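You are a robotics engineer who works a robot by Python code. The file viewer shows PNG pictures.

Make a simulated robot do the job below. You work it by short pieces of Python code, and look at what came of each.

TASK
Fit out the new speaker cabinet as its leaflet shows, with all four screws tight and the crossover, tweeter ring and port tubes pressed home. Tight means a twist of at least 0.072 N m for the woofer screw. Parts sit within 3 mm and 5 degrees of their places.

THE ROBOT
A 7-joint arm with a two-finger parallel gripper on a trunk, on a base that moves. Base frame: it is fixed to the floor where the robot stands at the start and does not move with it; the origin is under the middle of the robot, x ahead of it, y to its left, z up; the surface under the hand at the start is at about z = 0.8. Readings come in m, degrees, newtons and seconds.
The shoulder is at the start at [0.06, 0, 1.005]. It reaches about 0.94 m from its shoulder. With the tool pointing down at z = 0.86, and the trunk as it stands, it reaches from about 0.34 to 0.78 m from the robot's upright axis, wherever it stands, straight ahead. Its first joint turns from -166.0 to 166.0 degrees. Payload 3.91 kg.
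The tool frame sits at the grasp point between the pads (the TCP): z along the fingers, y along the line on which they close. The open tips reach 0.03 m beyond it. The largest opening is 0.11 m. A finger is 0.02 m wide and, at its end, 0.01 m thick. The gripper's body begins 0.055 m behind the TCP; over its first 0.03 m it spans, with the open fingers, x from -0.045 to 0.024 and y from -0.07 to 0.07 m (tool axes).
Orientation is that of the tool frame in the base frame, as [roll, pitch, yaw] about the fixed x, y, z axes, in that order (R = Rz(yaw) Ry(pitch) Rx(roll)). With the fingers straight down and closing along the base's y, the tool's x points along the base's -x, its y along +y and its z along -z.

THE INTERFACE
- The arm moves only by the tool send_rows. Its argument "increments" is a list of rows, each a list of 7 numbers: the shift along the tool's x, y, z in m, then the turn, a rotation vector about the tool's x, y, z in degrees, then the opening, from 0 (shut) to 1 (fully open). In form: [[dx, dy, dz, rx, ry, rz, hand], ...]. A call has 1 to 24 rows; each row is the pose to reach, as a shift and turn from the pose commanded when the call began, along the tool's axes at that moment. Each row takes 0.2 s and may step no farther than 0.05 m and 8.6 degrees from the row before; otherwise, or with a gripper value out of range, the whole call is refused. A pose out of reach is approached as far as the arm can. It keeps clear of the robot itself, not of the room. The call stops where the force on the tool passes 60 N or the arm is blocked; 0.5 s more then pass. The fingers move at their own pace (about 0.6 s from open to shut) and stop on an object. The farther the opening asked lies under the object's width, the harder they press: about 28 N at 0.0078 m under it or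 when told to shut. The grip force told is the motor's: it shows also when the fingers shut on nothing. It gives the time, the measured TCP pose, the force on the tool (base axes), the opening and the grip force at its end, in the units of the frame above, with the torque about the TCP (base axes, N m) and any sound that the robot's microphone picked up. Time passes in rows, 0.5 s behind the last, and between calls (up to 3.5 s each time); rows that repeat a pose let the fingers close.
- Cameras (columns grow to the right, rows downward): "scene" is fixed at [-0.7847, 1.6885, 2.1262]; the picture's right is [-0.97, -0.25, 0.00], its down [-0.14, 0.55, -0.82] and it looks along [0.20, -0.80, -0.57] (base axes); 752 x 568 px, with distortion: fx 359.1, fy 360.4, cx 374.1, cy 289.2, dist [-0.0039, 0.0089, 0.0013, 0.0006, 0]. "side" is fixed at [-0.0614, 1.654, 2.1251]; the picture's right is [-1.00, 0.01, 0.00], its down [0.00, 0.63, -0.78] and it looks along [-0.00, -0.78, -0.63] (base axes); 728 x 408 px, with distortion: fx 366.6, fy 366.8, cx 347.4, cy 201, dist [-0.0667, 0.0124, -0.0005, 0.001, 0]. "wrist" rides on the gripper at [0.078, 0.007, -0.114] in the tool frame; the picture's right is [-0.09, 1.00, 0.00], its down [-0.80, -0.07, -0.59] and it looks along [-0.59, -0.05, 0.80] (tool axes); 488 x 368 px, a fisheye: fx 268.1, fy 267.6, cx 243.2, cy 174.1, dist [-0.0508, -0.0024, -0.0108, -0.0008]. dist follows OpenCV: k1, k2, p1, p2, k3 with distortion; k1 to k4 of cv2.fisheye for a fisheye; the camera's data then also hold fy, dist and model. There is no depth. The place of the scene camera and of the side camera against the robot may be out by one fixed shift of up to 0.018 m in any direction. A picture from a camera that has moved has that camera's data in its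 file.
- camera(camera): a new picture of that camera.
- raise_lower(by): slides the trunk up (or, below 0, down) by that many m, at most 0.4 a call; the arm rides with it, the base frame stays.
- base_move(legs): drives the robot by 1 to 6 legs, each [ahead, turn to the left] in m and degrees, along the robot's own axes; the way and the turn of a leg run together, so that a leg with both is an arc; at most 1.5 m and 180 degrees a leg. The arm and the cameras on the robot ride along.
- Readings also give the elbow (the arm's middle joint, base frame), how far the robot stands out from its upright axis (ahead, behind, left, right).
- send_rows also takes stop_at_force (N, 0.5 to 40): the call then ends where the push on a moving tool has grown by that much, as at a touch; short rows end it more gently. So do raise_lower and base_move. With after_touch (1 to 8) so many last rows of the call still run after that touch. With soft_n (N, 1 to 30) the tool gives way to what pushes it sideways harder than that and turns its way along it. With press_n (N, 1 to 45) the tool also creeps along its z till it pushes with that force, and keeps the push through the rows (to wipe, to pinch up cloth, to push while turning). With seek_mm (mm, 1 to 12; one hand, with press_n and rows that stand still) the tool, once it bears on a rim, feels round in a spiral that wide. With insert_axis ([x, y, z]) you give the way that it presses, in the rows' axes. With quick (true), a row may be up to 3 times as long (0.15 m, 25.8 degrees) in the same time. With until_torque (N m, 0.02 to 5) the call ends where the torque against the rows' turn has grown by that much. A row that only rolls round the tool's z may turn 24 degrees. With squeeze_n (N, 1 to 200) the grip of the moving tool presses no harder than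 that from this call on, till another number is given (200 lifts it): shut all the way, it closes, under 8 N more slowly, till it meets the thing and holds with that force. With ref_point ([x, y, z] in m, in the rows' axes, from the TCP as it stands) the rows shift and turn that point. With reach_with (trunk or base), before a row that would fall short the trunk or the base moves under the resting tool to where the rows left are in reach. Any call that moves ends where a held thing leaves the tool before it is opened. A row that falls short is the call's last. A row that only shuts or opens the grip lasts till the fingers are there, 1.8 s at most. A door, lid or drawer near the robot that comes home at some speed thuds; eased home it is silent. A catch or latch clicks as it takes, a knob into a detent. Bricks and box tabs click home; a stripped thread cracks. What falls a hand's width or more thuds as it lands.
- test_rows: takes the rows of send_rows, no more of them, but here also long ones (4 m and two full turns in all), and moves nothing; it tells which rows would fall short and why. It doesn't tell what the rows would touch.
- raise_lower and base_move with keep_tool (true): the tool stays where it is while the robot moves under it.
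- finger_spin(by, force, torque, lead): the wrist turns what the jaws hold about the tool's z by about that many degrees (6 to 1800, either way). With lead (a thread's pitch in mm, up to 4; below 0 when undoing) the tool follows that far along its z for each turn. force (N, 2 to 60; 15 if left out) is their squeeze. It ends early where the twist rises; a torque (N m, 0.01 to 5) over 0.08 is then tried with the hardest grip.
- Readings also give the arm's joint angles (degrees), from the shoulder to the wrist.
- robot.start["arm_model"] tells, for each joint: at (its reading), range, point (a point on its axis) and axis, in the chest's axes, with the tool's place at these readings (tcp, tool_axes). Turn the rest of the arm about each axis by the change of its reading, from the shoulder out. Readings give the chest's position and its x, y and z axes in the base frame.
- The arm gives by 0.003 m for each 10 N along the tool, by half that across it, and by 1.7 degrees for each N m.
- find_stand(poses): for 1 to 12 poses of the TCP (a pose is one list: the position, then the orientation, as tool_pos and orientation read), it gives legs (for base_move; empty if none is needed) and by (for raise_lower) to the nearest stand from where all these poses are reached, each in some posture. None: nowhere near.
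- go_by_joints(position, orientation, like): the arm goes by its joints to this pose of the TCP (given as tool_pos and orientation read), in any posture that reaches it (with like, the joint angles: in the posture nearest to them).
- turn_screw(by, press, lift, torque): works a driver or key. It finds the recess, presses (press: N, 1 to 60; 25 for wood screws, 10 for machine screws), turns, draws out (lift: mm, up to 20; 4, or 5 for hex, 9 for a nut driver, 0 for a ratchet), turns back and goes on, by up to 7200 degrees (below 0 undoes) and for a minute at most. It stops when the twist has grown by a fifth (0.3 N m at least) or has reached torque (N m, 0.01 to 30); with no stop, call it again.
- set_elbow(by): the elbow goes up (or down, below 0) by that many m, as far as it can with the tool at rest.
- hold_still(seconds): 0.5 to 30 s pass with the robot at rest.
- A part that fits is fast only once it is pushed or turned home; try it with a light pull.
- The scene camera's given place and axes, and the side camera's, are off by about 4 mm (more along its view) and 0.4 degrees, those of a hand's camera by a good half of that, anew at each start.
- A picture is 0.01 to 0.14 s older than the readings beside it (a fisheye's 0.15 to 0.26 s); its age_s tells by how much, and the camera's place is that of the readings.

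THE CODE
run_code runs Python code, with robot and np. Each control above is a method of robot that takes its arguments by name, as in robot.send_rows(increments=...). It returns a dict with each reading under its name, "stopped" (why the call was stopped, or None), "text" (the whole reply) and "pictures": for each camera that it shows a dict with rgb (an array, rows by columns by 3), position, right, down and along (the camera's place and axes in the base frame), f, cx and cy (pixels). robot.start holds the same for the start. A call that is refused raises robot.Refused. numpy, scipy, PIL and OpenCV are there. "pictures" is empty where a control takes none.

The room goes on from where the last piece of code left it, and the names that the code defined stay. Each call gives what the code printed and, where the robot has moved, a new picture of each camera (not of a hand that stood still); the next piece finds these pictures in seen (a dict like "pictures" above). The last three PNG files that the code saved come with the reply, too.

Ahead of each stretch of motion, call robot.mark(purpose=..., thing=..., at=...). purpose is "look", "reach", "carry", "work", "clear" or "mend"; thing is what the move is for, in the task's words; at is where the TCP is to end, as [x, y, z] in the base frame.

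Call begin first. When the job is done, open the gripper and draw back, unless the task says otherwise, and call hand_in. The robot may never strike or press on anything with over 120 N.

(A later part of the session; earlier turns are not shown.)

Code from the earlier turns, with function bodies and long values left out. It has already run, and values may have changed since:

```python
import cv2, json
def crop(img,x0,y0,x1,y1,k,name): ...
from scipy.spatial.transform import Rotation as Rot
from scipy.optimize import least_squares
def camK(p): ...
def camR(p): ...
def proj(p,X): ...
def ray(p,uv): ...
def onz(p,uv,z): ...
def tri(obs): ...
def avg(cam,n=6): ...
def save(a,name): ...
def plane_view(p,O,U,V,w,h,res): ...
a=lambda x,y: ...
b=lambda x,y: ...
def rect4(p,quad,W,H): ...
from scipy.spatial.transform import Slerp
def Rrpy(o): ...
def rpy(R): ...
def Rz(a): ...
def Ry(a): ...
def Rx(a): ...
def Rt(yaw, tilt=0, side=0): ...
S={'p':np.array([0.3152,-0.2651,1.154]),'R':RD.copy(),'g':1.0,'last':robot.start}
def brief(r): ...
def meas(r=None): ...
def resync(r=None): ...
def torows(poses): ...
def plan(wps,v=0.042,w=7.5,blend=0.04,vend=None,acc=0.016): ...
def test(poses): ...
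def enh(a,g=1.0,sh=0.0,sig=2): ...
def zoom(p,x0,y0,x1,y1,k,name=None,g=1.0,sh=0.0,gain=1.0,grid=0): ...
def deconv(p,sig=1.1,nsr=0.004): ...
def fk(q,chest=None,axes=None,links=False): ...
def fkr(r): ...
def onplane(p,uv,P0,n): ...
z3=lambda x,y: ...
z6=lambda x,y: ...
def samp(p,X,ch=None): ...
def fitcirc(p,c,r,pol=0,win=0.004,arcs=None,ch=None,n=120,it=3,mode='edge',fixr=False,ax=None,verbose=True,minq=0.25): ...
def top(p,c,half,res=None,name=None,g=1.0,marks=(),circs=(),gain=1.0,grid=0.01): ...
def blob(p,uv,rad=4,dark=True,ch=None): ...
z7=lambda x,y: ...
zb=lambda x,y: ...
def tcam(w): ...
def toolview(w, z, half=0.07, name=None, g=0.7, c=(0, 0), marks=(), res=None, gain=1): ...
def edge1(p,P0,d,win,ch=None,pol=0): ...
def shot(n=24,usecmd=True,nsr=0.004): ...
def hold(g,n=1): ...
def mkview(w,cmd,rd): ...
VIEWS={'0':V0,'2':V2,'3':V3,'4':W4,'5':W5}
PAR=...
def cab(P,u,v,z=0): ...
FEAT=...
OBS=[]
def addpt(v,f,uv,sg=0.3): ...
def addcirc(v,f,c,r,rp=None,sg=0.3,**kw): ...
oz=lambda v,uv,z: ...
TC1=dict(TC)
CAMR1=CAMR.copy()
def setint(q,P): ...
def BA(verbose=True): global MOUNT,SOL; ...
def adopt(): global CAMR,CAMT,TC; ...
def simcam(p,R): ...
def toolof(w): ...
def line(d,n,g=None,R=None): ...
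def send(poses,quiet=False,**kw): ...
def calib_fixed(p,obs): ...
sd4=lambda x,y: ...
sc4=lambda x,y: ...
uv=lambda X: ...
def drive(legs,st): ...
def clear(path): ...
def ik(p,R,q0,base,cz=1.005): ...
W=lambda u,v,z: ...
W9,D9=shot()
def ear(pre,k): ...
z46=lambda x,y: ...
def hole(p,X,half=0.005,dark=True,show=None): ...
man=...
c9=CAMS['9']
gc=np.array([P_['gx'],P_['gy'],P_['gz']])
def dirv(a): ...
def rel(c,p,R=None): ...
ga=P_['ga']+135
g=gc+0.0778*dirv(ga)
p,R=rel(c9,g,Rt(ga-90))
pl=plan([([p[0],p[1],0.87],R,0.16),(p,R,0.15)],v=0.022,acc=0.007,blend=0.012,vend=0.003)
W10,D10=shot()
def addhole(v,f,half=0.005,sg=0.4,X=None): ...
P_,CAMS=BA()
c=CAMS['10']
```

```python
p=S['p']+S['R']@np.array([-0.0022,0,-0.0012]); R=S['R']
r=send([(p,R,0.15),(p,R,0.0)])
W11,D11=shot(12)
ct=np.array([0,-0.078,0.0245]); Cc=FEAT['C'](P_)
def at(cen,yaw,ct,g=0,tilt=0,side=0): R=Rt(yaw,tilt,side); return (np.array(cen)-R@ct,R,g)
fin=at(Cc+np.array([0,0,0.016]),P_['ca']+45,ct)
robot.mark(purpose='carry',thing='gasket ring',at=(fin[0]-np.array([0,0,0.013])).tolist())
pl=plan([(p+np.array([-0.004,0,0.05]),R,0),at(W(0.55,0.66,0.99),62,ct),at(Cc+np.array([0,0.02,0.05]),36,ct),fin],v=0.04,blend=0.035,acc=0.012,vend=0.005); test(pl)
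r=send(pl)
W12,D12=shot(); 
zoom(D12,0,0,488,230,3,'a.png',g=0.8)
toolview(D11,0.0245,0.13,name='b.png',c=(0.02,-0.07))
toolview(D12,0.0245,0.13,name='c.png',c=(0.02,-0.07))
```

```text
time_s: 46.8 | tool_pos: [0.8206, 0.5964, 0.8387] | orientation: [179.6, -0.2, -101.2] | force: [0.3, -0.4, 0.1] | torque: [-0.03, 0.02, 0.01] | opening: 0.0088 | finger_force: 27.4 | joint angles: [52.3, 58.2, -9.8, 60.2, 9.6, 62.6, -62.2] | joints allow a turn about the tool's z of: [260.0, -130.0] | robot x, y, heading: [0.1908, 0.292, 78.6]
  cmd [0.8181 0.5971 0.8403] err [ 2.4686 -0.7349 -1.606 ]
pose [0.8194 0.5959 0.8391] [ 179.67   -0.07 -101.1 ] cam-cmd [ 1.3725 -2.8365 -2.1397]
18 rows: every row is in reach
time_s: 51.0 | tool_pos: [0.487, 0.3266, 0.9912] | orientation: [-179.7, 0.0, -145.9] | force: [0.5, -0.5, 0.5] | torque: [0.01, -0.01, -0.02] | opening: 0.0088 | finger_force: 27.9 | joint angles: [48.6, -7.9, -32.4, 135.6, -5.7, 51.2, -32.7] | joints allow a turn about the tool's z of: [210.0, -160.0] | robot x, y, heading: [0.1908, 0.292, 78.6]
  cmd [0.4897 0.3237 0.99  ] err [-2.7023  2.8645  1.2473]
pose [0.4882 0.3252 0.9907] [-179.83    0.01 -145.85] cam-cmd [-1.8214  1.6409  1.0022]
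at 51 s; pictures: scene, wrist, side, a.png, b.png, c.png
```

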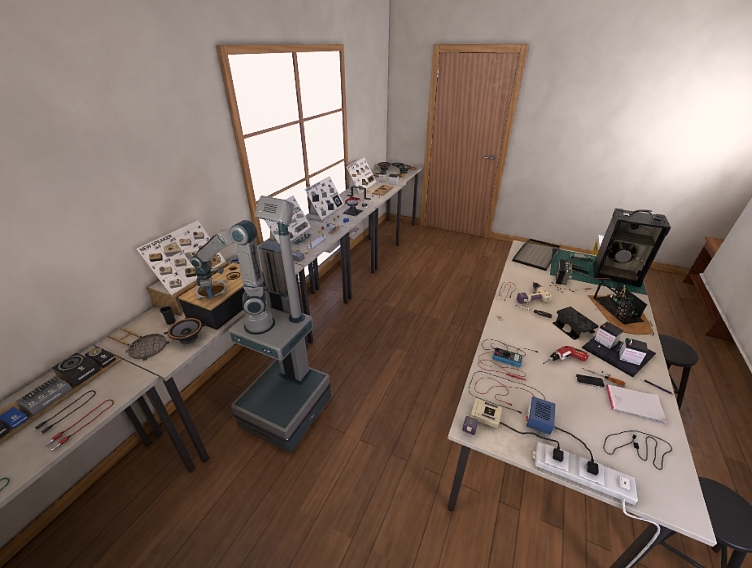

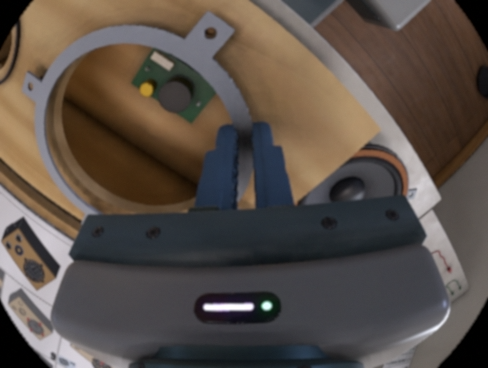

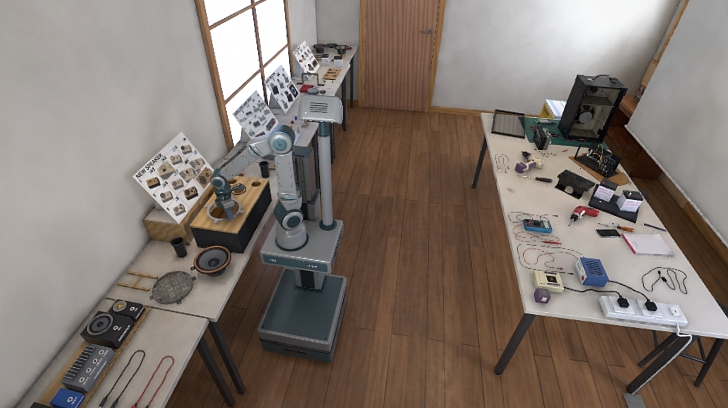

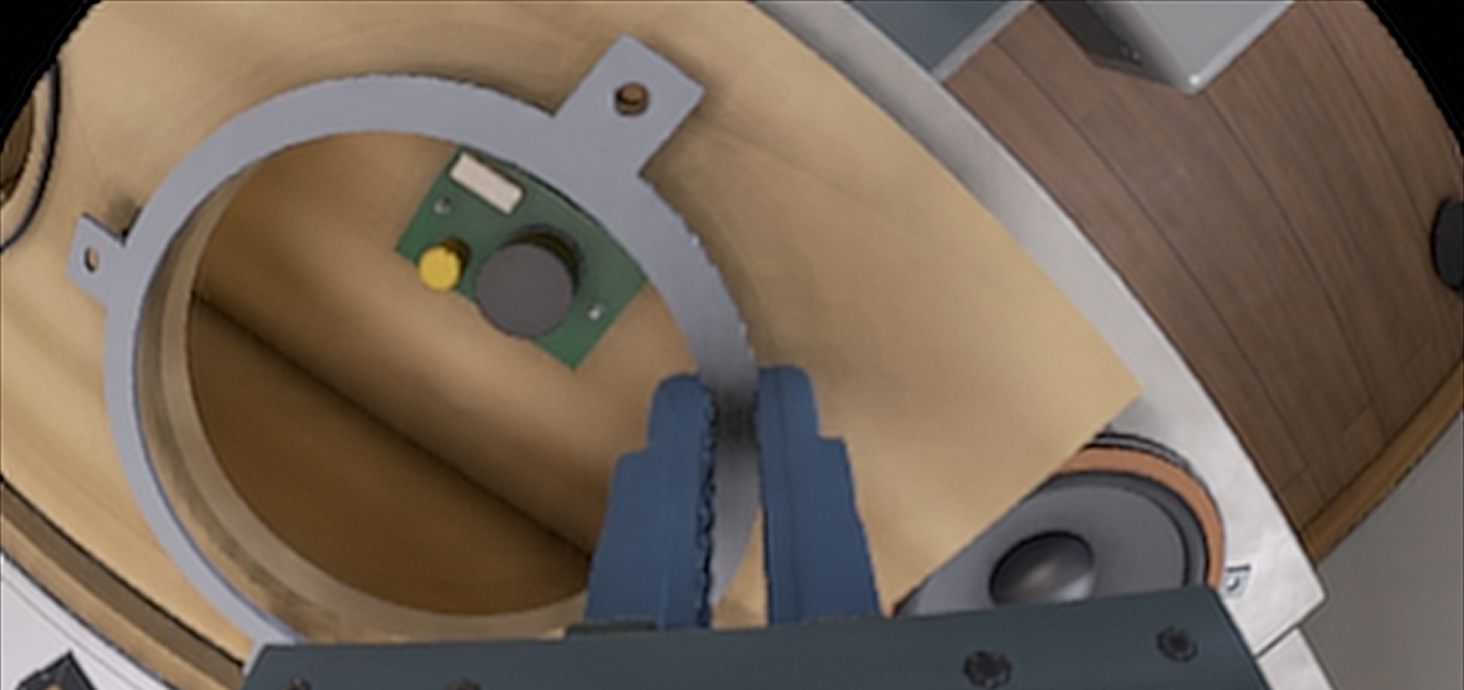

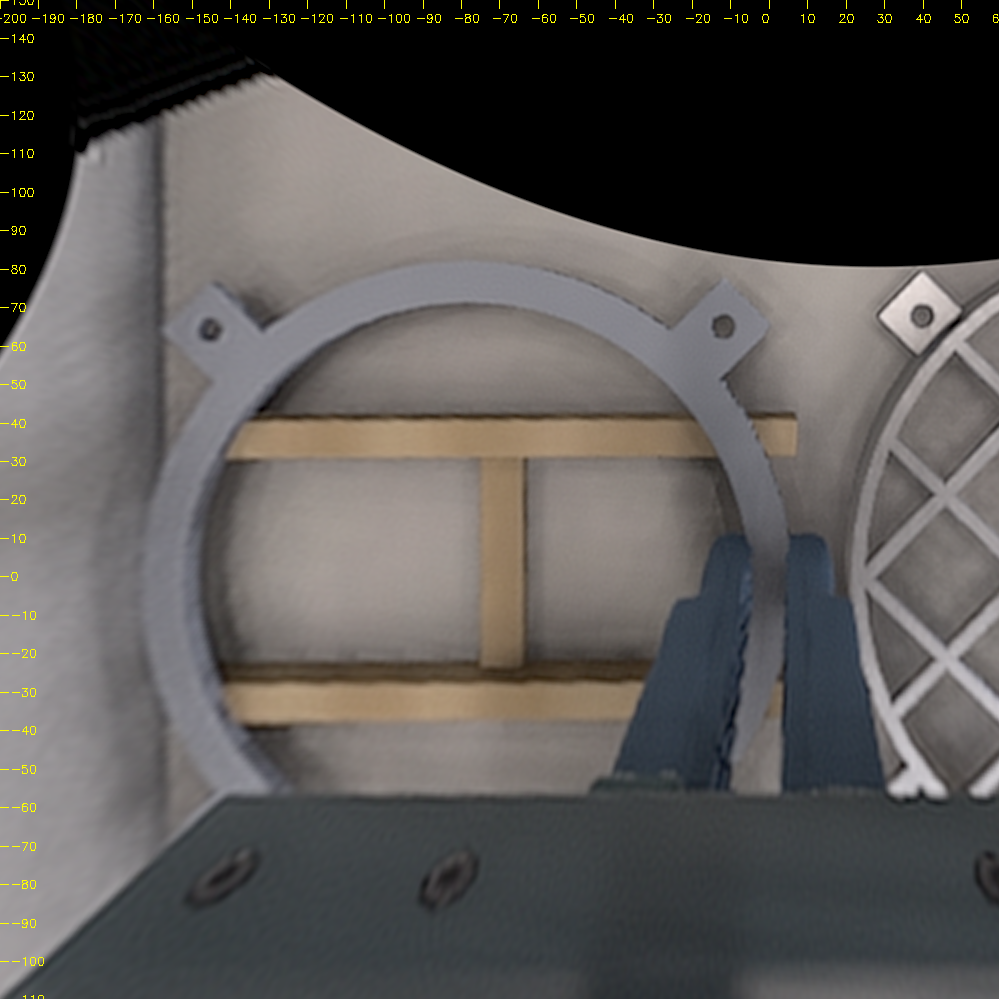

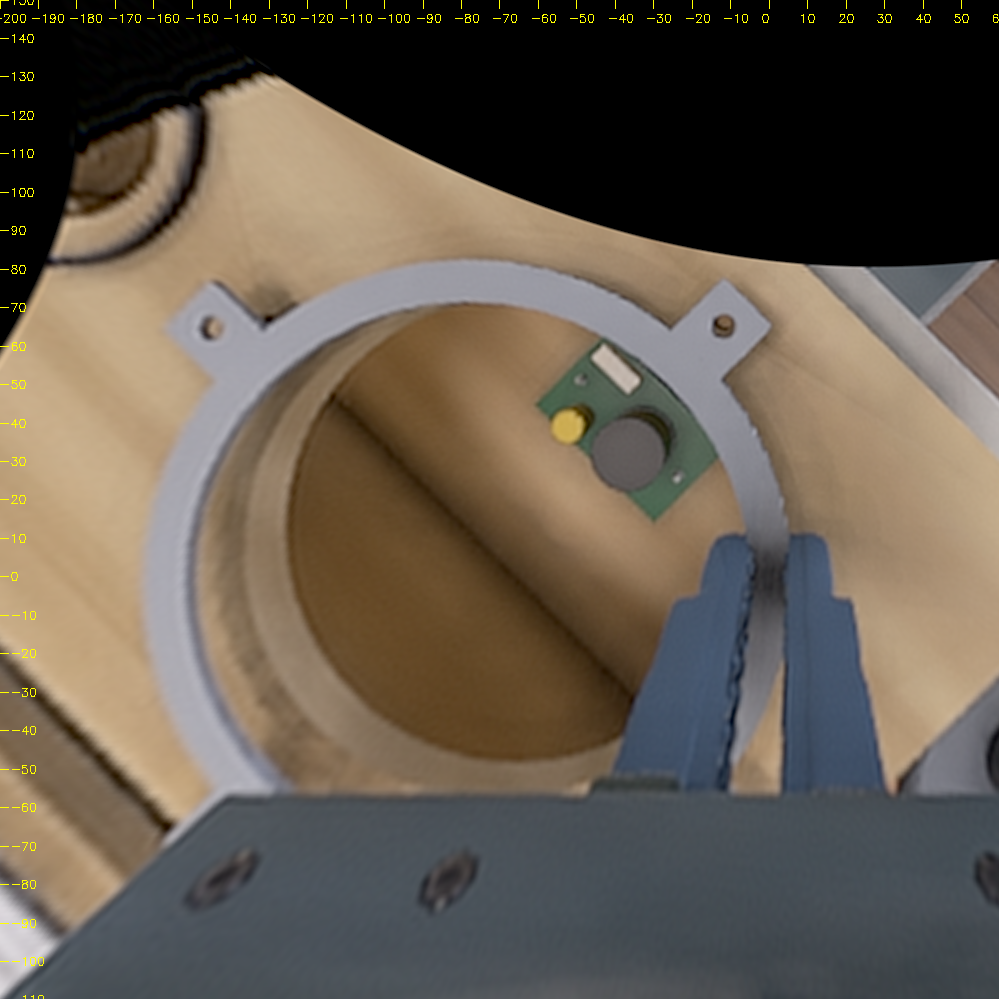

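```python
def shot(n=24,nsr=0.004,pull=0.6):
    w=avg('wrist',n); a=toolof(w); b=meas(); pm=(a[0]+b[0])/2; Rm=Rot.from_matrix([a[1],b[1]]).mean().as_matrix()
    q=simcam(pm,Rm); q['rgb']=w['rgb']; q['tp']=pm; q['tR']=Rm; q['raw']=w; q['meas']=b; q['open']=S['last']['opening']
    print('pose',pm,np.round(rpy(Rm),2),'meas-cmd',(pm-S['p'])*1000,Rot.from_matrix(Rm@S['R'].T).as_rotvec(degrees=True).round(2))
    if pull:
        S['p']=S['p']+pull*(pm-S['p']); S['R']=Slerp([0,1],Rot.from_matrix([S['R'],Rm]))(pull*0.5).as_matrix()
    q['cmd']=(S['p'].copy(),S['R'].copy())
    return q,deconv(q,1.05,nsr)
def retp(w):
    a=toolof(w['raw']); b=w['meas']; w['tp']=(a[0]+b[0])/2; w['tR']=Rot.from_matrix([a[1],b[1]]).mean().as_matrix()
    w.update({k:v for k,v in simcam(w['tp'],w['tR']).items() if k!='rgb'})
for w in (W9,W10,W12): retp(w)
OBS2=[]; CURV={}
def nrm(P,a_): return dirv(P['ca']+a_)
CURV['near']=lambda P:('line',cab(P,-P['eu'],0),nrm(P,180)); CURV['far']=lambda P:('line',cab(P,P['eu'],0),nrm(P,0))
CURV['left']=lambda P:('line',cab(P,0,P['el']),nrm(P,90)); CURV['right']=lambda P:('line',cab(P,0,P['ev']),nrm(P,-90))
CURV['rim']=lambda P:('circ',cab(P,0,0),P['rh']); CURV['twr']=lambda P:('circ',FEAT['TW'](P),P['rt'])
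PAR['el']=(0.135,1)
def addline(v,name,t0,t1,win=0.004,pol=0,ch=None,sg=0.3,n=25,P=None):
    p=CAMS.get(v,VIEWS[v]); _,X0,nn=CURV[name](P or SOL); tdir=np.array([-nn[1],nn[0],0])
    E=np.array([edge1(p,X0+t*tdir,nn,win,ch,pol) for t in np.linspace(t0,t1,n)]); d=(E-X0)@nn; t=(E-X0)@tdir
    so=least_squares(lambda x:(d-x[0]-x[1]*t)*1000,[np.median(d),0],loss='cauchy',f_scale=0.3,x_scale=[.001,.01]); g=np.abs(so.fun)<0.7
    print(v,name,'off %.2f mm slope %.2f deg n %d'%(np.median(d[g])*1000,np.degrees(so.x[1]),g.sum())); OBS2.append((v,name,proj(p,E[g]),sg))
def addarc(v,name,arcs,sg=0.3,win=0.003,pol=0,mode='edge',ch=None,n=180):
    p=CAMS.get(v,VIEWS[v]); _,c_,r_=CURV[name](SOL); c2,r2,Pp=fitcirc(p,c_,r_,pol=pol,win=win,arcs=arcs,fixr=True,mode=mode,ch=ch,n=n)
    g=np.abs(np.linalg.norm((Pp-c2)[:,:2],axis=1)-r2)<0.0007; OBS2.append((v,name,proj(p,Pp[g]),sg))
def curvres(cam,name,uvs,P):
    k,X0,a_=CURV[name](P); X=onz(cam,uvs,X0[2])
    return ((X-X0)@a_ if k=='line' else np.linalg.norm((X-X0)[:,:2],axis=1)-a_)*1000
XPREV={}
def BA(verbose=True,only=None):
    global SOL,MOUNT
    keys=list(PAR); vk=[k for k in VIEWS if any(o[0]==k for o in OBS+OBS2)]; n=len(keys)
    def mount(x):
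        m=x[n:n+6]; return np.array([0.0772,0.006,-0.115])+m[:3],Rot.from_rotvec(m[3:],degrees=True).as_matrix()@CAMR1
    def cam(k,d,P,tm,Rm):
        R=Rot.from_rotvec(d[3:],degrees=True).as_matrix()@VIEWS[k]['tR']; p=VIEWS[k]['tp']+d[:3]
        q=setint(dict(VIEWS[k]),P); q['position']=p+R@tm; Rc=R@Rm; q['right'],q['down'],q['along']=Rc.T; q['tp2']=p; q['tR2']=R; return q
    def fv(x,i):
        k=vk[i]; P=dict(zip(keys,x[:n])); d=x[n+6+6*i:n+12+6*i]; c_=cam(k,d,P,*mount(x)); res=[]
        ob=[o for o in OBS if o[0]==k]
        if ob:
            X=np.array([FEAT[o[1]](P) for o in ob]); res+=list(((proj(c_,X)-np.array([o[2] for o in ob]))/np.array([o[3] for o in ob])[:,None]).ravel())
            res+=[(P[o[4][0]]-o[4][1]/P['fs']*(c_['position'][2]-X[j,2]))/0.0004 for j,o in enumerate(ob) if o[4]]
        for v,name,uvs,sg in OBS2:
            if v==k: res+=list(curvres(c_,name,uvs,P)/sg/np.sqrt(max(1,len(uvs)/3)))
        return np.r_[res,d[:3]/np.array([.0007,.0007,.001]),d[3:]/0.13]
    def f0(x):
        P=dict(zip(keys,x[:n])); m=x[n:n+6]; tm,Rm=mount(x); res=[(P[k]-PAR[k][0])/PAR[k][1] for k in keys]+list(m[:3]/0.002)+list(m[3:]/0.3)
        q=setint(dict(TC1),P); q['position']=tm; q['right'],q['down'],q['along']=Rm.T
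        for y in (.045,-.045): res+=list((proj(q,[P['tipx'],y,P['tipz']])[0]-proj(TC1,[0,y,.03])[0])/0.4)
        return np.array(res)
    names=keys+['m%d'%i for i in range(6)]+['v%s_%d'%(k,j) for k in vk for j in range(6)]
    x=np.array([XPREV.get(nm,PAR[nm][0] if nm in PAR else 0.) for nm in names]); h=1e-6
    for it in range(8):
        rs=[f0(x)]+[fv(x,i) for i in range(len(vk))]; off=np.r_[0,np.cumsum([len(a_) for a_ in rs])]; J=np.zeros((off[-1],len(x))); r_=np.concatenate(rs)
        for j in range(len(x)):
            x2=x.copy(); x2[j]+=h
            if j<n+6: J[:,j]=(np.concatenate([f0(x2)]+[fv(x2,i) for i in range(len(vk))])-r_)/h
            else: i=(j-n-6)//6; J[off[i+1]:off[i+2],j]=(fv(x2,i)-rs[i+1])/h
        w_=1/np.sqrt(np.sqrt(1+(r_/2.5)**2)); dx=np.linalg.lstsq(J*w_[:,None],-r_*w_,rcond=None)[0]; x+=dx
        if np.linalg.norm(J@dx)<0.05: break
    XPREV.update(zip(names,x)); P=dict(zip(keys,x[:n])); tm,Rm=mount(x); SOL=P; MOUNT=(tm,Rm)
    cams={k:cam(k,x[n+6+6*vk.index(k):n+12+6*vk.index(k)] if k in vk else np.zeros(6),P,tm,Rm) for k in VIEWS}
    if verbose:
        print({k:round(float(v),4) for k,v in P.items()}); print('mount',tm*1000,x[n+3:n+6],'cost',r_@r_/2)
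        for i,k in enumerate(vk):
            if only and k not in only: continue
            d=x[n+6+6*i:n+12+6*i]; print(k,(d[:3]*1000).round(2),d[3:].round(2),[(o[1],(proj(cams[k],FEAT[o[1]](P))[0]-o[2]).round(1).tolist()) for o in OBS if o[0]==k],[(o[1],round(float(curvres(cams[k],o[1],o[2],P).mean()),2),round(float(curvres(cams[k],o[1],o[2],P).std()),2)) for o in OBS2 if o[0]==k])
    return P,cams
VIEWS['12']=W12
print([uv(x)-uv(Cc) for x in onz(CAMS['8'],[z46(385,133),z46(1377,62)],P_['cz'])],[uv(x)-uv(Cc) for x in onz(W12,[z3(1143,393)],P_['cz'])],[uv(x)-uv(Cc) for x in onz(CAMS['2'],[z3(55,90)],P_['cz'])])
top(D12,Cc,0.17,name='a.png',g=0.8,marks=[FEAT[k](P_) for k in ('S1','S2','S3','S4')],circs=[(Cc,P_['rh']),(FEAT['TW'](P_),P_['rt'])],grid=0.02)
```

```text
[array([0.1224, 0.1298]), array([-0.0834,  0.1295])] [array([-0.1211,  0.1312])] [array([-0.1196, -0.2948])]
at 51 s; pictures: a.png
```

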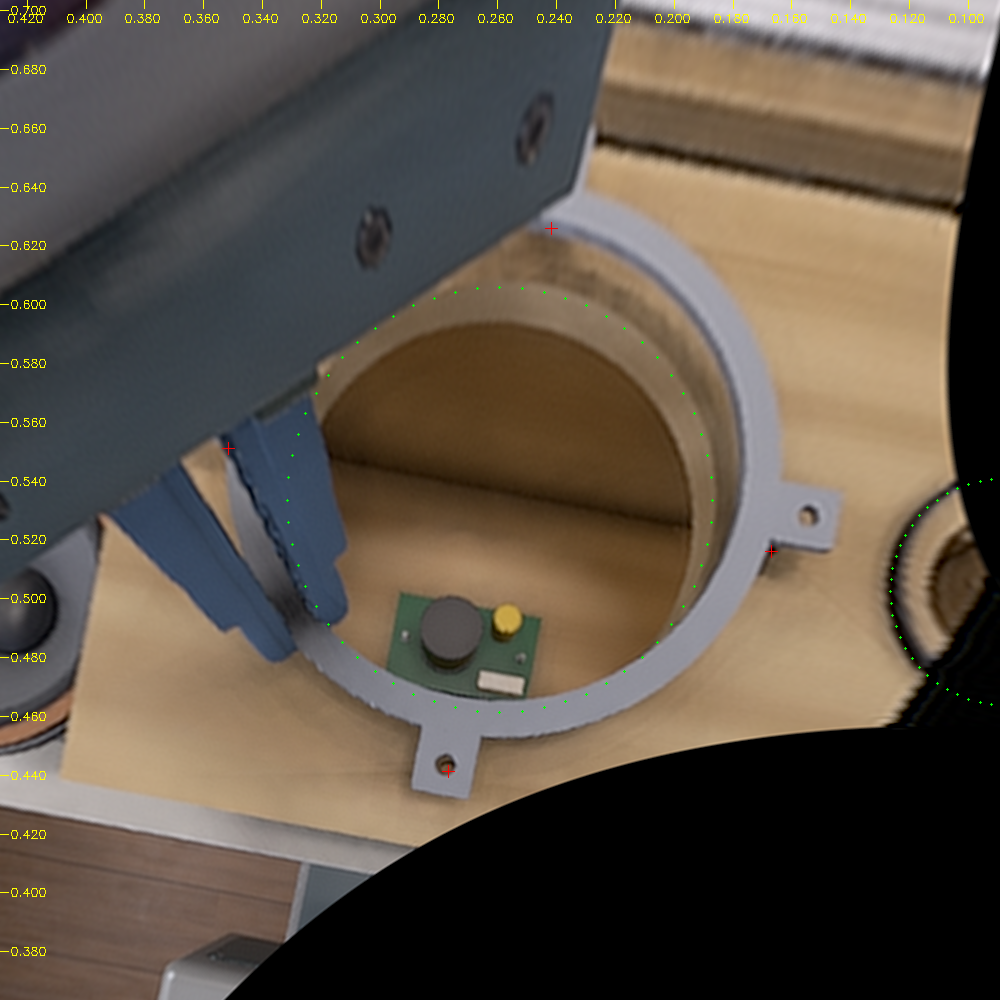

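```python
SOL['el']=0.13; PAR['el']=(0.13,1); SOL['ev']=-0.295; PAR['ev']=(-0.295,1); XPREV.clear(); RB=(1,0,-1)
addline('5','near',-0.02,0.055,pol=-1,ch=RB); addline('5','far',-0.055,0.02,pol=-1,ch=RB)
addline('2','left',-0.04,0.06,pol=-1,ch=RB); addline('2','right',-0.09,0.09,pol=-1,ch=RB,sg=0.5)
addline('8','left',-0.11,0.07,pol=-1,ch=RB); addline('8','far',0.075,0.12,pol=-1,ch=RB)
addline('12','near',-0.125,-0.03,pol=-1,ch=RB); addline('12','left',0.04,0.115,pol=-1,ch=RB); addline('12','far',-0.13,-0.02,pol=-1,ch=RB,sg=0.6)
addarc('12','twr',[(40,130)],mode='dark',win=0.005,sg=0.5)
addarc('12','rim',[(-90,30)],pol=1,win=0.002,sg=0.4)
P_,CAMS=BA(); adopt()
def inhand(w,c0,a0,ks,rs=(),half=0.005,tilt=True):
    """pose of an eared ring in the tool frame from its ear holes (ks) and edge circles"""
    q=tcam(w); H=[]; 
    for k in ks: X=hole(q,np.array(c0)+SOL['rb']*dirv(a0+90*k),half); H.append(proj(q,X)[0])
    E=[]
    for r_,dz,arcs,pol,ch in rs:
        c_,r2,Pp=fitcirc(q,np.array(c0)+np.array([0,0,dz]),r_,pol=pol,win=0.003,arcs=arcs,ch=ch); g=np.abs(np.linalg.norm((Pp-c_)[:,:2],axis=1)-r2)<0.0006; E.append((proj(q,Pp[g]),r_,dz))
    def pose(x): return x[:3],Rot.from_rotvec([x[4],x[5],0],degrees=True).as_matrix()@Rz(x[3])
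    def f(x):
        c_,R_=pose(x); res=[]
        for k,u in zip(ks,H): res+=list((proj(q,c_+R_@(SOL['rb']*dirv(90*k)))[0]-u)/0.3)
        for uvs,r_,dz in E:
            cc=c_+R_[:,2]*dz; X=onplane(q,uvs,cc,R_[:,2]); res+=list((np.linalg.norm(X-cc,axis=1)-r_)/0.0003/np.sqrt(len(uvs)/3))
        res+=[x[4]/(tilt*1.0+1e-3),x[5]/(tilt*1.0+1e-3),(x[2]-c0[2])/0.003]
        return np.array(res)
    so=least_squares(f,[*c0,a0,0,0],x_scale=[.001]*3+[.3]*3); print('in hand',so.x[:3]*1000,so.x[3:],'res',so.fun[:2*len(ks)].round(1),so.cost)
    return pose(so.x)
gin=inhand(W12,[-0.001,-0.0785,0.025],45,[0,3],[(0.0835,-0.001,[(-35,35),(-120,-55)],0,None)],tilt=0.3)
c=CAMS['12']; gw=c['tp2']+c['tR2']@gin[0]; gR=c['tR2']@gin[1]
print('gasket-cab',(gw-FEAT['C'](P_))*1000,'ears',[( (gw+gR@(P_['rb']*dirv(90*k)))-FEAT['C'](P_)).round(4) for k in range(4)],np.degrees(np.arctan2(gR[1,0],gR[0,0]))-P_['ca'])
```

```text
5 near off 1.85 mm slope -0.24 deg n 25
5 far off 1.90 mm slope 0.10 deg n 25
2 left off -0.75 mm slope -0.13 deg n 15
2 right off 1.00 mm slope 0.30 deg n 19
8 left off -1.15 mm slope 0.00 deg n 25
8 far off 3.35 mm slope -0.39 deg n 25
12 near off 2.00 mm slope 0.12 deg n 25
12 left off 0.70 mm slope -0.24 deg n 21
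12 far off 3.45 mm slope 0.16 deg n 25
circ [0.5021 0.0897 0.9513] r 0.0380 n 46 mad 0.07
circ [0.531  0.2604 0.9495] r 0.0722 n 33 mad 0.37
{'cx': 0.5337, 'cy': 0.2592, 'cz': 0.9504, 'ca': -10.8473, 'rb': 0.094, 'rh': 0.0699, 'pz': 0.8201, 'pd': 0.0358, 'tv': -0.1723, 'pv': -0.2425, 'pu': 0.0697, 'rp': 0.0245, 'rt': 0.0378, 'tz': 0.0021, 'ev': -0.2972, 'eu': 0.1223, 'tipz': 0.028, 'tipx': -0.0001, 'fs': 1.0022, 'dk': -0.0014, 'dcx': 0.3108, 'dcy': 0.4202, 'gx': 0.8962, 'gy': 0.5816, 'gz': 0.8138, 'ga': 34.0962, 'rx': 0.7109, 'ry': 0.6157, 'rz': 0.8044, 'ra': 35.3893, 'wx': 0.5432, 'wy': 0.5095, 'wz': 0.8714, 'wa': 34.1104, 'rgo': 0.0829, 'el': 0.1292}
mount [  78.0399    6.3644 -114.2708] [ 0.0867 -0.4109  0.0752] cost 65.51050210160584
0 [-0.02 -0.01 -0.25] [-0.01  0.   -0.03] [('S1', [-0.3, 0.0]), ('S3', [-0.1, 0.2]), ('TW', [0.2, -0.2]), ('PF', [0.0, -0.0])] []
2 [-0.13 -0.12 -0.45] [ 0.02  0.03 -0.01] [('S1', [-0.0, -0.1]), ('S2', [-0.0, 0.1]), ('S3', [0.0, -0.2]), ('P1', [0.0, 0.0]), ('P2', [0.1, 0.1]), ('TW', [-0.2, 0.0]), ('PF', [-0.0, 0.0]), ('PB', [0.0, 0.0]), ('w2', [0.0, -0.1]), ('w1', [0.1, 0.1]), ('w3', [0.2, 0.0])] [('left', 0.02, 0.26), ('right', -0.0, 0.36)]
5 [ 0.25 -0.08  3.85] [ 0.03  0.01 -0.04] [('S3', [-0.1, 0.1]), ('S4', [0.0, 0.1]), ('P1', [0.1, 0.0]), ('C', [-0.0, -0.2])] [('near', -0.05, 0.17), ('far', -0.02, 0.11)]
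6 [ 0.04 -0.14 -0.81] [ 0.11 -0.15 -0.02] [('S3', [-0.2, -0.1]), ('S4', [-0.1, -0.2]), ('C', [0.2, 1.4])] []
8 [ 0.22  1.27 -0.7 ] [ 0.05  0.02 -0.06] [('S2', [-0.2, -0.1]), ('g2', [-0.4, -0.1]), ('g3', [0.2, -0.2]), ('r3', [0.0, 0.6]), ('w2', [0.1, -0.0]), ('w1', [-0.1, -0.2])] [('left', -0.13, 0.19), ('far', 0.08, 0.12)]
9 [-0.43  0.07 -0.1 ] [-0.06  0.01 -0.02] [('g0', [0.1, -0.3]), ('g1', [0.1, -0.3]), ('g2', [-0.0, 0.1]), ('g3', [-0.3, 0.1]), ('r3', [0.5, 0.1]), ('w0', [-0.0, -0.0]), ('r2', [-1.0, 0.0]), ('G', [-0.6, 0.2])] []
1 [-0.25  0.13 -0.38] [-0.02  0.09  0.1 ] [('g0', [0.6, -0.4]), ('g3', [0.2, -0.1]), ('g1', [-0.3, -0.1])] []
10 [ 0.46 -0.04  0.09] [ 0.   -0.06  0.01] [('g2', [0.3, 0.1]), ('g3', [-0.1, -0.0]), ('r3', [-0.3, -0.1]), ('G', [-0.3, 0.2])] []
12 [-0.15 -0.97  0.09] [ 0.06 -0.01  0.04] [] [('near', -0.14, 0.06), ('left', 0.11, 0.21), ('far', 0.55, 0.25), ('twr', -0.12, 0.09), ('rim', -0.53, 0.44)]
circ [-0.0021 -0.0782  0.024 ] r 0.0846 n 41 mad 0.09
in hand [ -1.3476 -77.9708  23.5994] [44.862  -0.0553  0.1792] res [ 0.1 -0.8  0.5 -0.4] 3.099653713494235
gasket-cab [-1.4078  1.9813 17.4761] ears [array([-0.0938,  0.0195,  0.0174]), array([0.0161, 0.0943, 0.0172]), array([ 0.091 , -0.0155,  0.0175]), array([-0.0189, -0.0904,  0.0178])] 180.13111847741257
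at 51 s; pictures: none, as the robot has not moved
```

```python
OBS[:]=[o for o in OBS if not (o[0]=='6' and o[1]=='C')]; OBS2[:]=[o for o in OBS2 if o[1]!='rim']
w=avg('wrist',12); print(w['age_s'],w['position'],W12['raw']['position'],np.abs(w['rgb']-W12['rgb']).mean())
g1=w['rgb'].mean(2).astype(np.float32); g2=W12['rgb'].mean(2).astype(np.float32)
print(cv2.phaseCorrelate(g1[10:190,290:440],g2[10:190,290:440]))
P_,CAMS=BA(only=['5','6','12']); adopt()
gin=inhand(W12,[-0.001,-0.0785,0.025],45,[0,3],[(0.0838,-0.0005,[(-35,35)],0,None),(0.0728,-0.0005,[(-35,35)],0,None)],tilt=0.3)
c=CAMS['12']; gw=c['tp2']+c['tR2']@gin[0]; gR=c['tR2']@gin[1]
print('gasket-cab',(gw-FEAT['C'](P_))*1000,np.degrees(np.arctan2(gR[1,0],gR[0,0]))-P_['ca'],gR[:,2])
top(deconv(c),FEAT['S4'](P_),0.02,name='a.png',g=0.8,marks=[FEAT['S4'](P_)],grid=0.005)
```

```text
0.191 [0.4212 0.2875 1.1062] [0.4212 0.2875 1.1062] 1.809413
((0.0006166525786852617, 0.006103760880364462), 1.0090592797244036)
{'cx': 0.5336, 'cy': 0.2591, 'cz': 0.9506, 'ca': -10.8365, 'rb': 0.094, 'rh': 0.0726, 'pz': 0.8194, 'pd': 0.0359, 'tv': -0.1723, 'pv': -0.2428, 'pu': 0.0698, 'rp': 0.0245, 'rt': 0.0379, 'tz': 0.0018, 'ev': -0.2978, 'eu': 0.1223, 'tipz': 0.0282, 'tipx': -0.0001, 'fs': 1.0027, 'dk': -0.0026, 'dcx': 0.5833, 'dcy': -0.357, 'gx': 0.8961, 'gy': 0.5814, 'gz': 0.8138, 'ga': 34.1383, 'rx': 0.7109, 'ry': 0.6155, 'rz': 0.8044, 'ra': 35.3732, 'wx': 0.5433, 'wy': 0.5093, 'wz': 0.8715, 'wa': 34.1035, 'rgo': 0.0828, 'el': 0.1291}
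mount [  78.0218    6.4382 -114.2036] [ 0.0443 -0.1853  0.0361] cost 26.148367425745004
5 [ 0.23 -0.07  4.14] [ 0.01  0.04 -0.03] [('S3', [-0.1, 0.1]), ('S4', [-0.0, 0.0]), ('P1', [0.1, 0.0]), ('C', [-0.0, -0.2])] [('near', -0.03, 0.14), ('far', 0.01, 0.08)]
6 [ 0.06 -0.43 -0.69] [ 0.   -0.08  0.04] [('S3', [-0.0, 0.0]), ('S4', [-0.0, -0.1])] []
12 [-0.22 -0.32 -0.39] [-0.03 -0.03  0.02] [] [('near', -0.03, 0.07), ('left', 0.04, 0.19), ('far', -0.08, 0.26), ('twr', -0.05, 0.09)]
circ [-0.0035 -0.0785  0.0245] r 0.0861 n 20 mad 0.07
circ [-0.0013 -0.0783  0.0245] r 0.0730 n 23 mad 0.09
in hand [ -1.2217 -77.924   23.3134] [44.8542  0.1425  0.0027] res [ 0.2 -0.9  0.4 -0.4] 2.9902851578260012
gasket-cab [-1.5688  2.6353 17.2138] 180.1069201652848 [ 0.0045 -0.0062 -1.    ]
at 51 s; pictures: a.png
```

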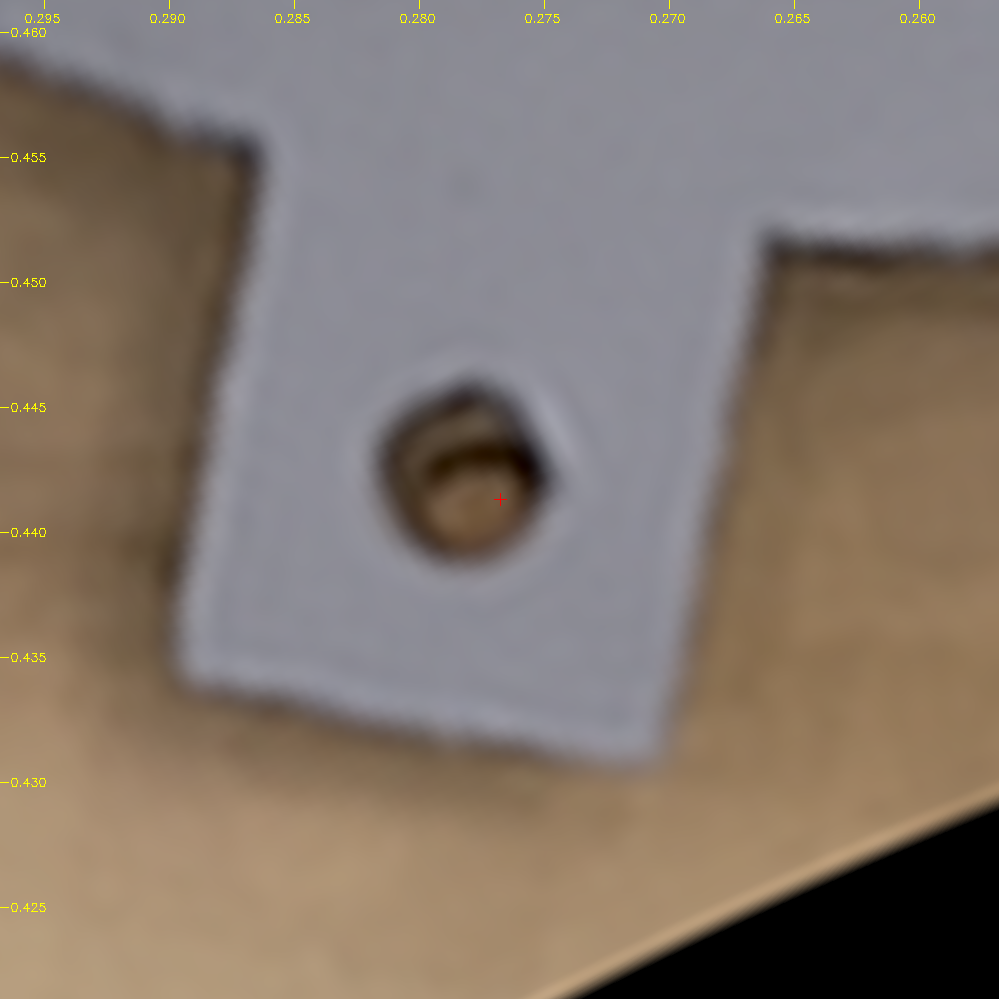

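```python
def aim(c,ct,Rin,cen,yaw,dR=np.eye(3)):
    """command that puts the held part (centre ct, axes Rin in the tool) at cen with its x axis at yaw"""
    Rw=c['tR2']@Rin; y0=np.degrees(np.arctan2(Rw[1,0],Rw[0,0])); Rn=Rz((yaw-y0+45)%90-45)@c['tR2']@dR
    return rel(c,np.array(cen)-Rn@ct,Rn)
p,R=aim(c,gin[0],gin[1],FEAT['C'](P_)+np.array([0,-0.0003,0.0085]),P_['ca'],Rx(-1.5)); print(p-S['p'])
pl=[(S['p']+(p-S['p'])*np.array([1,1,.5]),R,0),(p,R,0)]+[(p-np.array([0,0,0.0015*i]),R,0) for i in range(1,7)]
r=send(pl,stop_at_force=2.0)
W13,D13=shot(pull=0); VIEWS['13']=W13
def loc(v,spec):
    CAMS.pop(v,None)
    for s_ in spec: addline(v,*s_[:3],pol=-1,ch=RB,sg=s_[3] if len(s_)>3 else 0.3)
loc('13',[('near',-0.125,-0.03),('left',0.045,0.115),('far',-0.12,-0.03,0.6)])
P_,CAMS=BA(only=['13']); c=CAMS['13']
gin=inhand(W13,[-0.001,-0.0785,0.024],45,[0,3],[(0.0728,-0.0005,[(-35,35)],0,None)],tilt=0.3)
gw=c['tp2']+c['tR2']@gin[0]; gR=c['tR2']@gin[1]
print('gasket-cab',(gw-FEAT['C'](P_))*1000,np.degrees(np.arctan2(gR[1,0],gR[0,0]))-P_['ca'],gR[:,2])
d=deconv(c)
save(np.hstack([top(d,FEAT[k](P_),0.015,res=0.00005,g=0.8,marks=[FEAT[k](P_)],grid=0.005) for k in ('S4','S1')]),'a.png')
```

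```text
[ 0.002  -0.0034 -0.0067]
time_s: 52.8 | tool_pos: [0.4908, 0.3206, 0.9804] | orientation: [178.5, 0.1, -145.8] | force: [0.1, -0.1, -0.2] | torque: [-0.01, 0.04, 0.03] | opening: 0.0088 | finger_force: 28.3 | joint angles: [48.9, -5.5, -34.7, 135.6, -2.5, 49.8, -37.4] | joints allow a turn about the tool's z of: [210.0, -160.0] | robot x, y, heading: [0.1908, 0.292, 78.6] | stopped in row 6: the force on the tool changed by as much as was asked; the commanded pose now lies on the row's line, as far along as the tool got
  cmd [0.4917 0.3204 0.9804] err [-0.9404  0.236   0.    ]
pose [0.4912 0.3203 0.9804] [ 178.51    0.09 -145.87] meas-cmd [-0.5364 -0.0569  0.0051] [ 0.04 -0.08  0.  ]
13 near off -1.20 mm slope 0.05 deg n 25
13 left off -0.25 mm slope 0.08 deg n 21
13 far off 1.30 mm slope -0.23 deg n 25
{'cx': 0.5337, 'cy': 0.259, 'cz': 0.9507, 'ca': -10.8458, 'rb': 0.0939, 'rh': 0.0726, 'pz': 0.8198, 'pd': 0.0359, 'tv': -0.1722, 'pv': -0.2426, 'pu': 0.0697, 'rp': 0.0245, 'rt': 0.0379, 'tz': 0.0018, 'ev': -0.2975, 'eu': 0.1222, 'tipz': 0.0281, 'tipx': 0.0001, 'fs': 1.003, 'dk': -0.0026, 'dcx': 0.5979, 'dcy': -0.2715, 'gx': 0.896, 'gy': 0.5812, 'gz': 0.8139, 'ga': 34.1378, 'rx': 0.7109, 'ry': 0.6153, 'rz': 0.8044, 'ra': 35.3712, 'wx': 0.5433, 'wy': 0.5091, 'wz': 0.8716, 'wa': 34.115, 'rgo': 0.0828, 'el': 0.129}
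mount [  78.1923    6.4268 -114.3615] [ 0.0353 -0.2059  0.0377] cost 27.553792011638258
13 [-0.81  0.27  0.05] [0.03 0.02 0.01] [] [('near', -0.04, 0.04), ('left', -0.01, 0.12), ('far', 0.02, 0.16)]
circ [-0.003  -0.0784  0.0235] r 0.0749 n 23 mad 0.10
in hand [ -0.9328 -77.5216  21.9853] [44.9117  0.0806  0.0198] res [ 0.1 -0.5 -0.  -0.4] 1.4047217859533283
gasket-cab [ 0.7065 -1.5165  5.6704] 180.08375965053142 [-0.0131  0.0216 -0.9997]
at 53 s; pictures: scene, wrist, side, a.png
```

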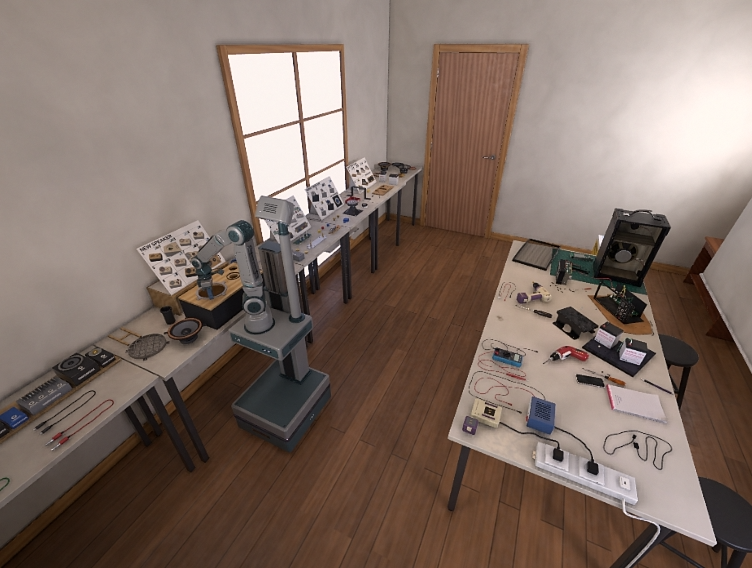

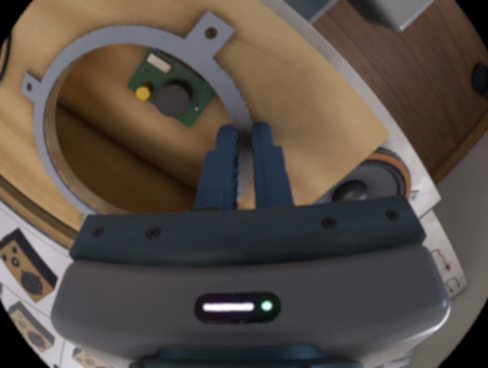

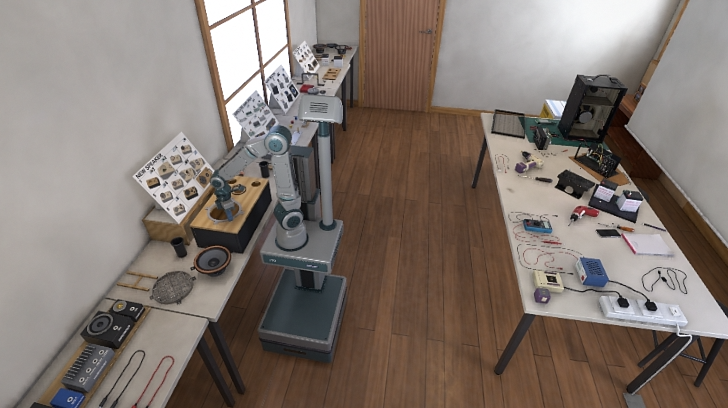

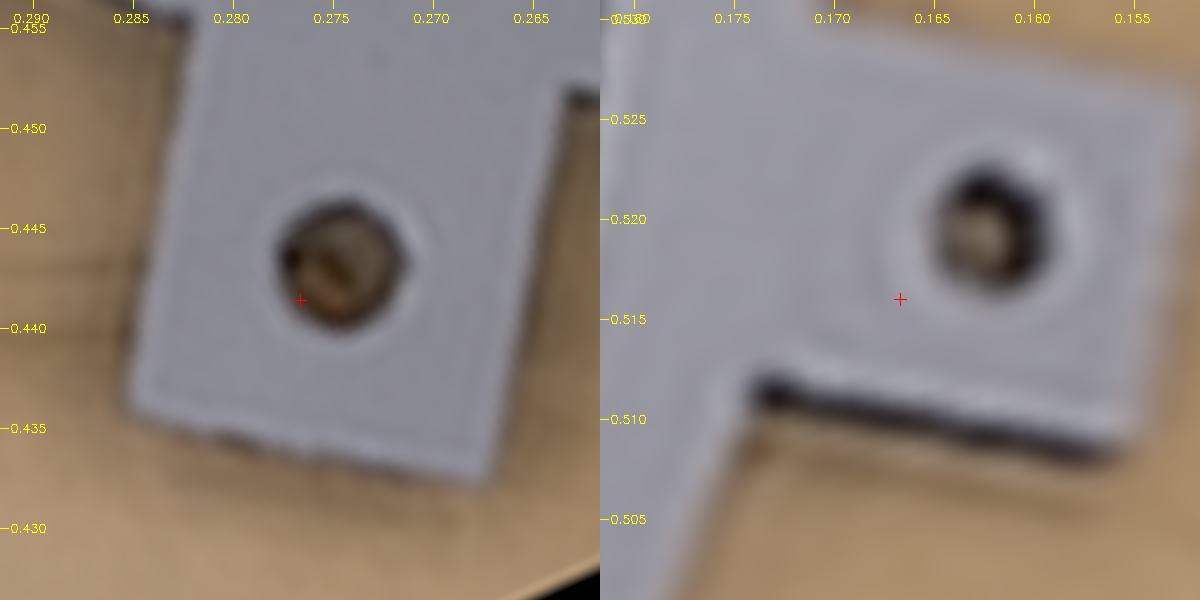

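```python
p=S['p']+np.array([-0.0008,0.0016,0.0004]); R=S['R']
r=send([(p,R,0),(p,R,0),(p,R,0),(p,R,0.17),(p,R,0.17)],quiet=True)
robot.mark(purpose='clear',thing='gasket ring',at=[0.505,0.345,1.05])
R2=Rt(45); p2=np.array([0.505,0.345,1.05])
pl=plan([(p+np.array([0,0,0.03]),R,0.17),(p2,R2,0.25)],blend=0.012,acc=0.01); pl.append(pl[-1])
r=send(pl)
W14,D14=shot(); VIEWS['14']=W14
zoom(D14,0,0,488,230,3,'a.png',g=0.8)
top(D14,FEAT['C'](P_),0.14,name='b.png',g=0.8,marks=[FEAT[k](P_) for k in ('S1','S2','S3','S4')],grid=0.02)
```

```text
time_s: 56.3 | tool_pos: [0.5054, 0.348, 1.0496] | orientation: [179.9, 0.0, -135.2] | force: [0.7, 0.3, 0.0] | torque: [0.02, 0.03, -0.02] | opening: 0.0273 | finger_force: 0.4 | joint angles: [45.2, -10.2, -30.3, 126.9, -5.8, 62.1, -38.6] | joints allow a turn about the tool's z of: [220.0, -150.0] | robot x, y, heading: [0.1908, 0.292, 78.6]
  cmd [0.505 0.345 1.05 ] err [ 0.4  3.  -0.4]
pose [0.5049 0.3475 1.0489] [ 179.97   -0.05 -135.28] meas-cmd [-0.1474  2.4971 -1.0667] [-0.01  0.06 -0.28]
at 56 s; pictures: scene, wrist, side, a.png, b.png
```

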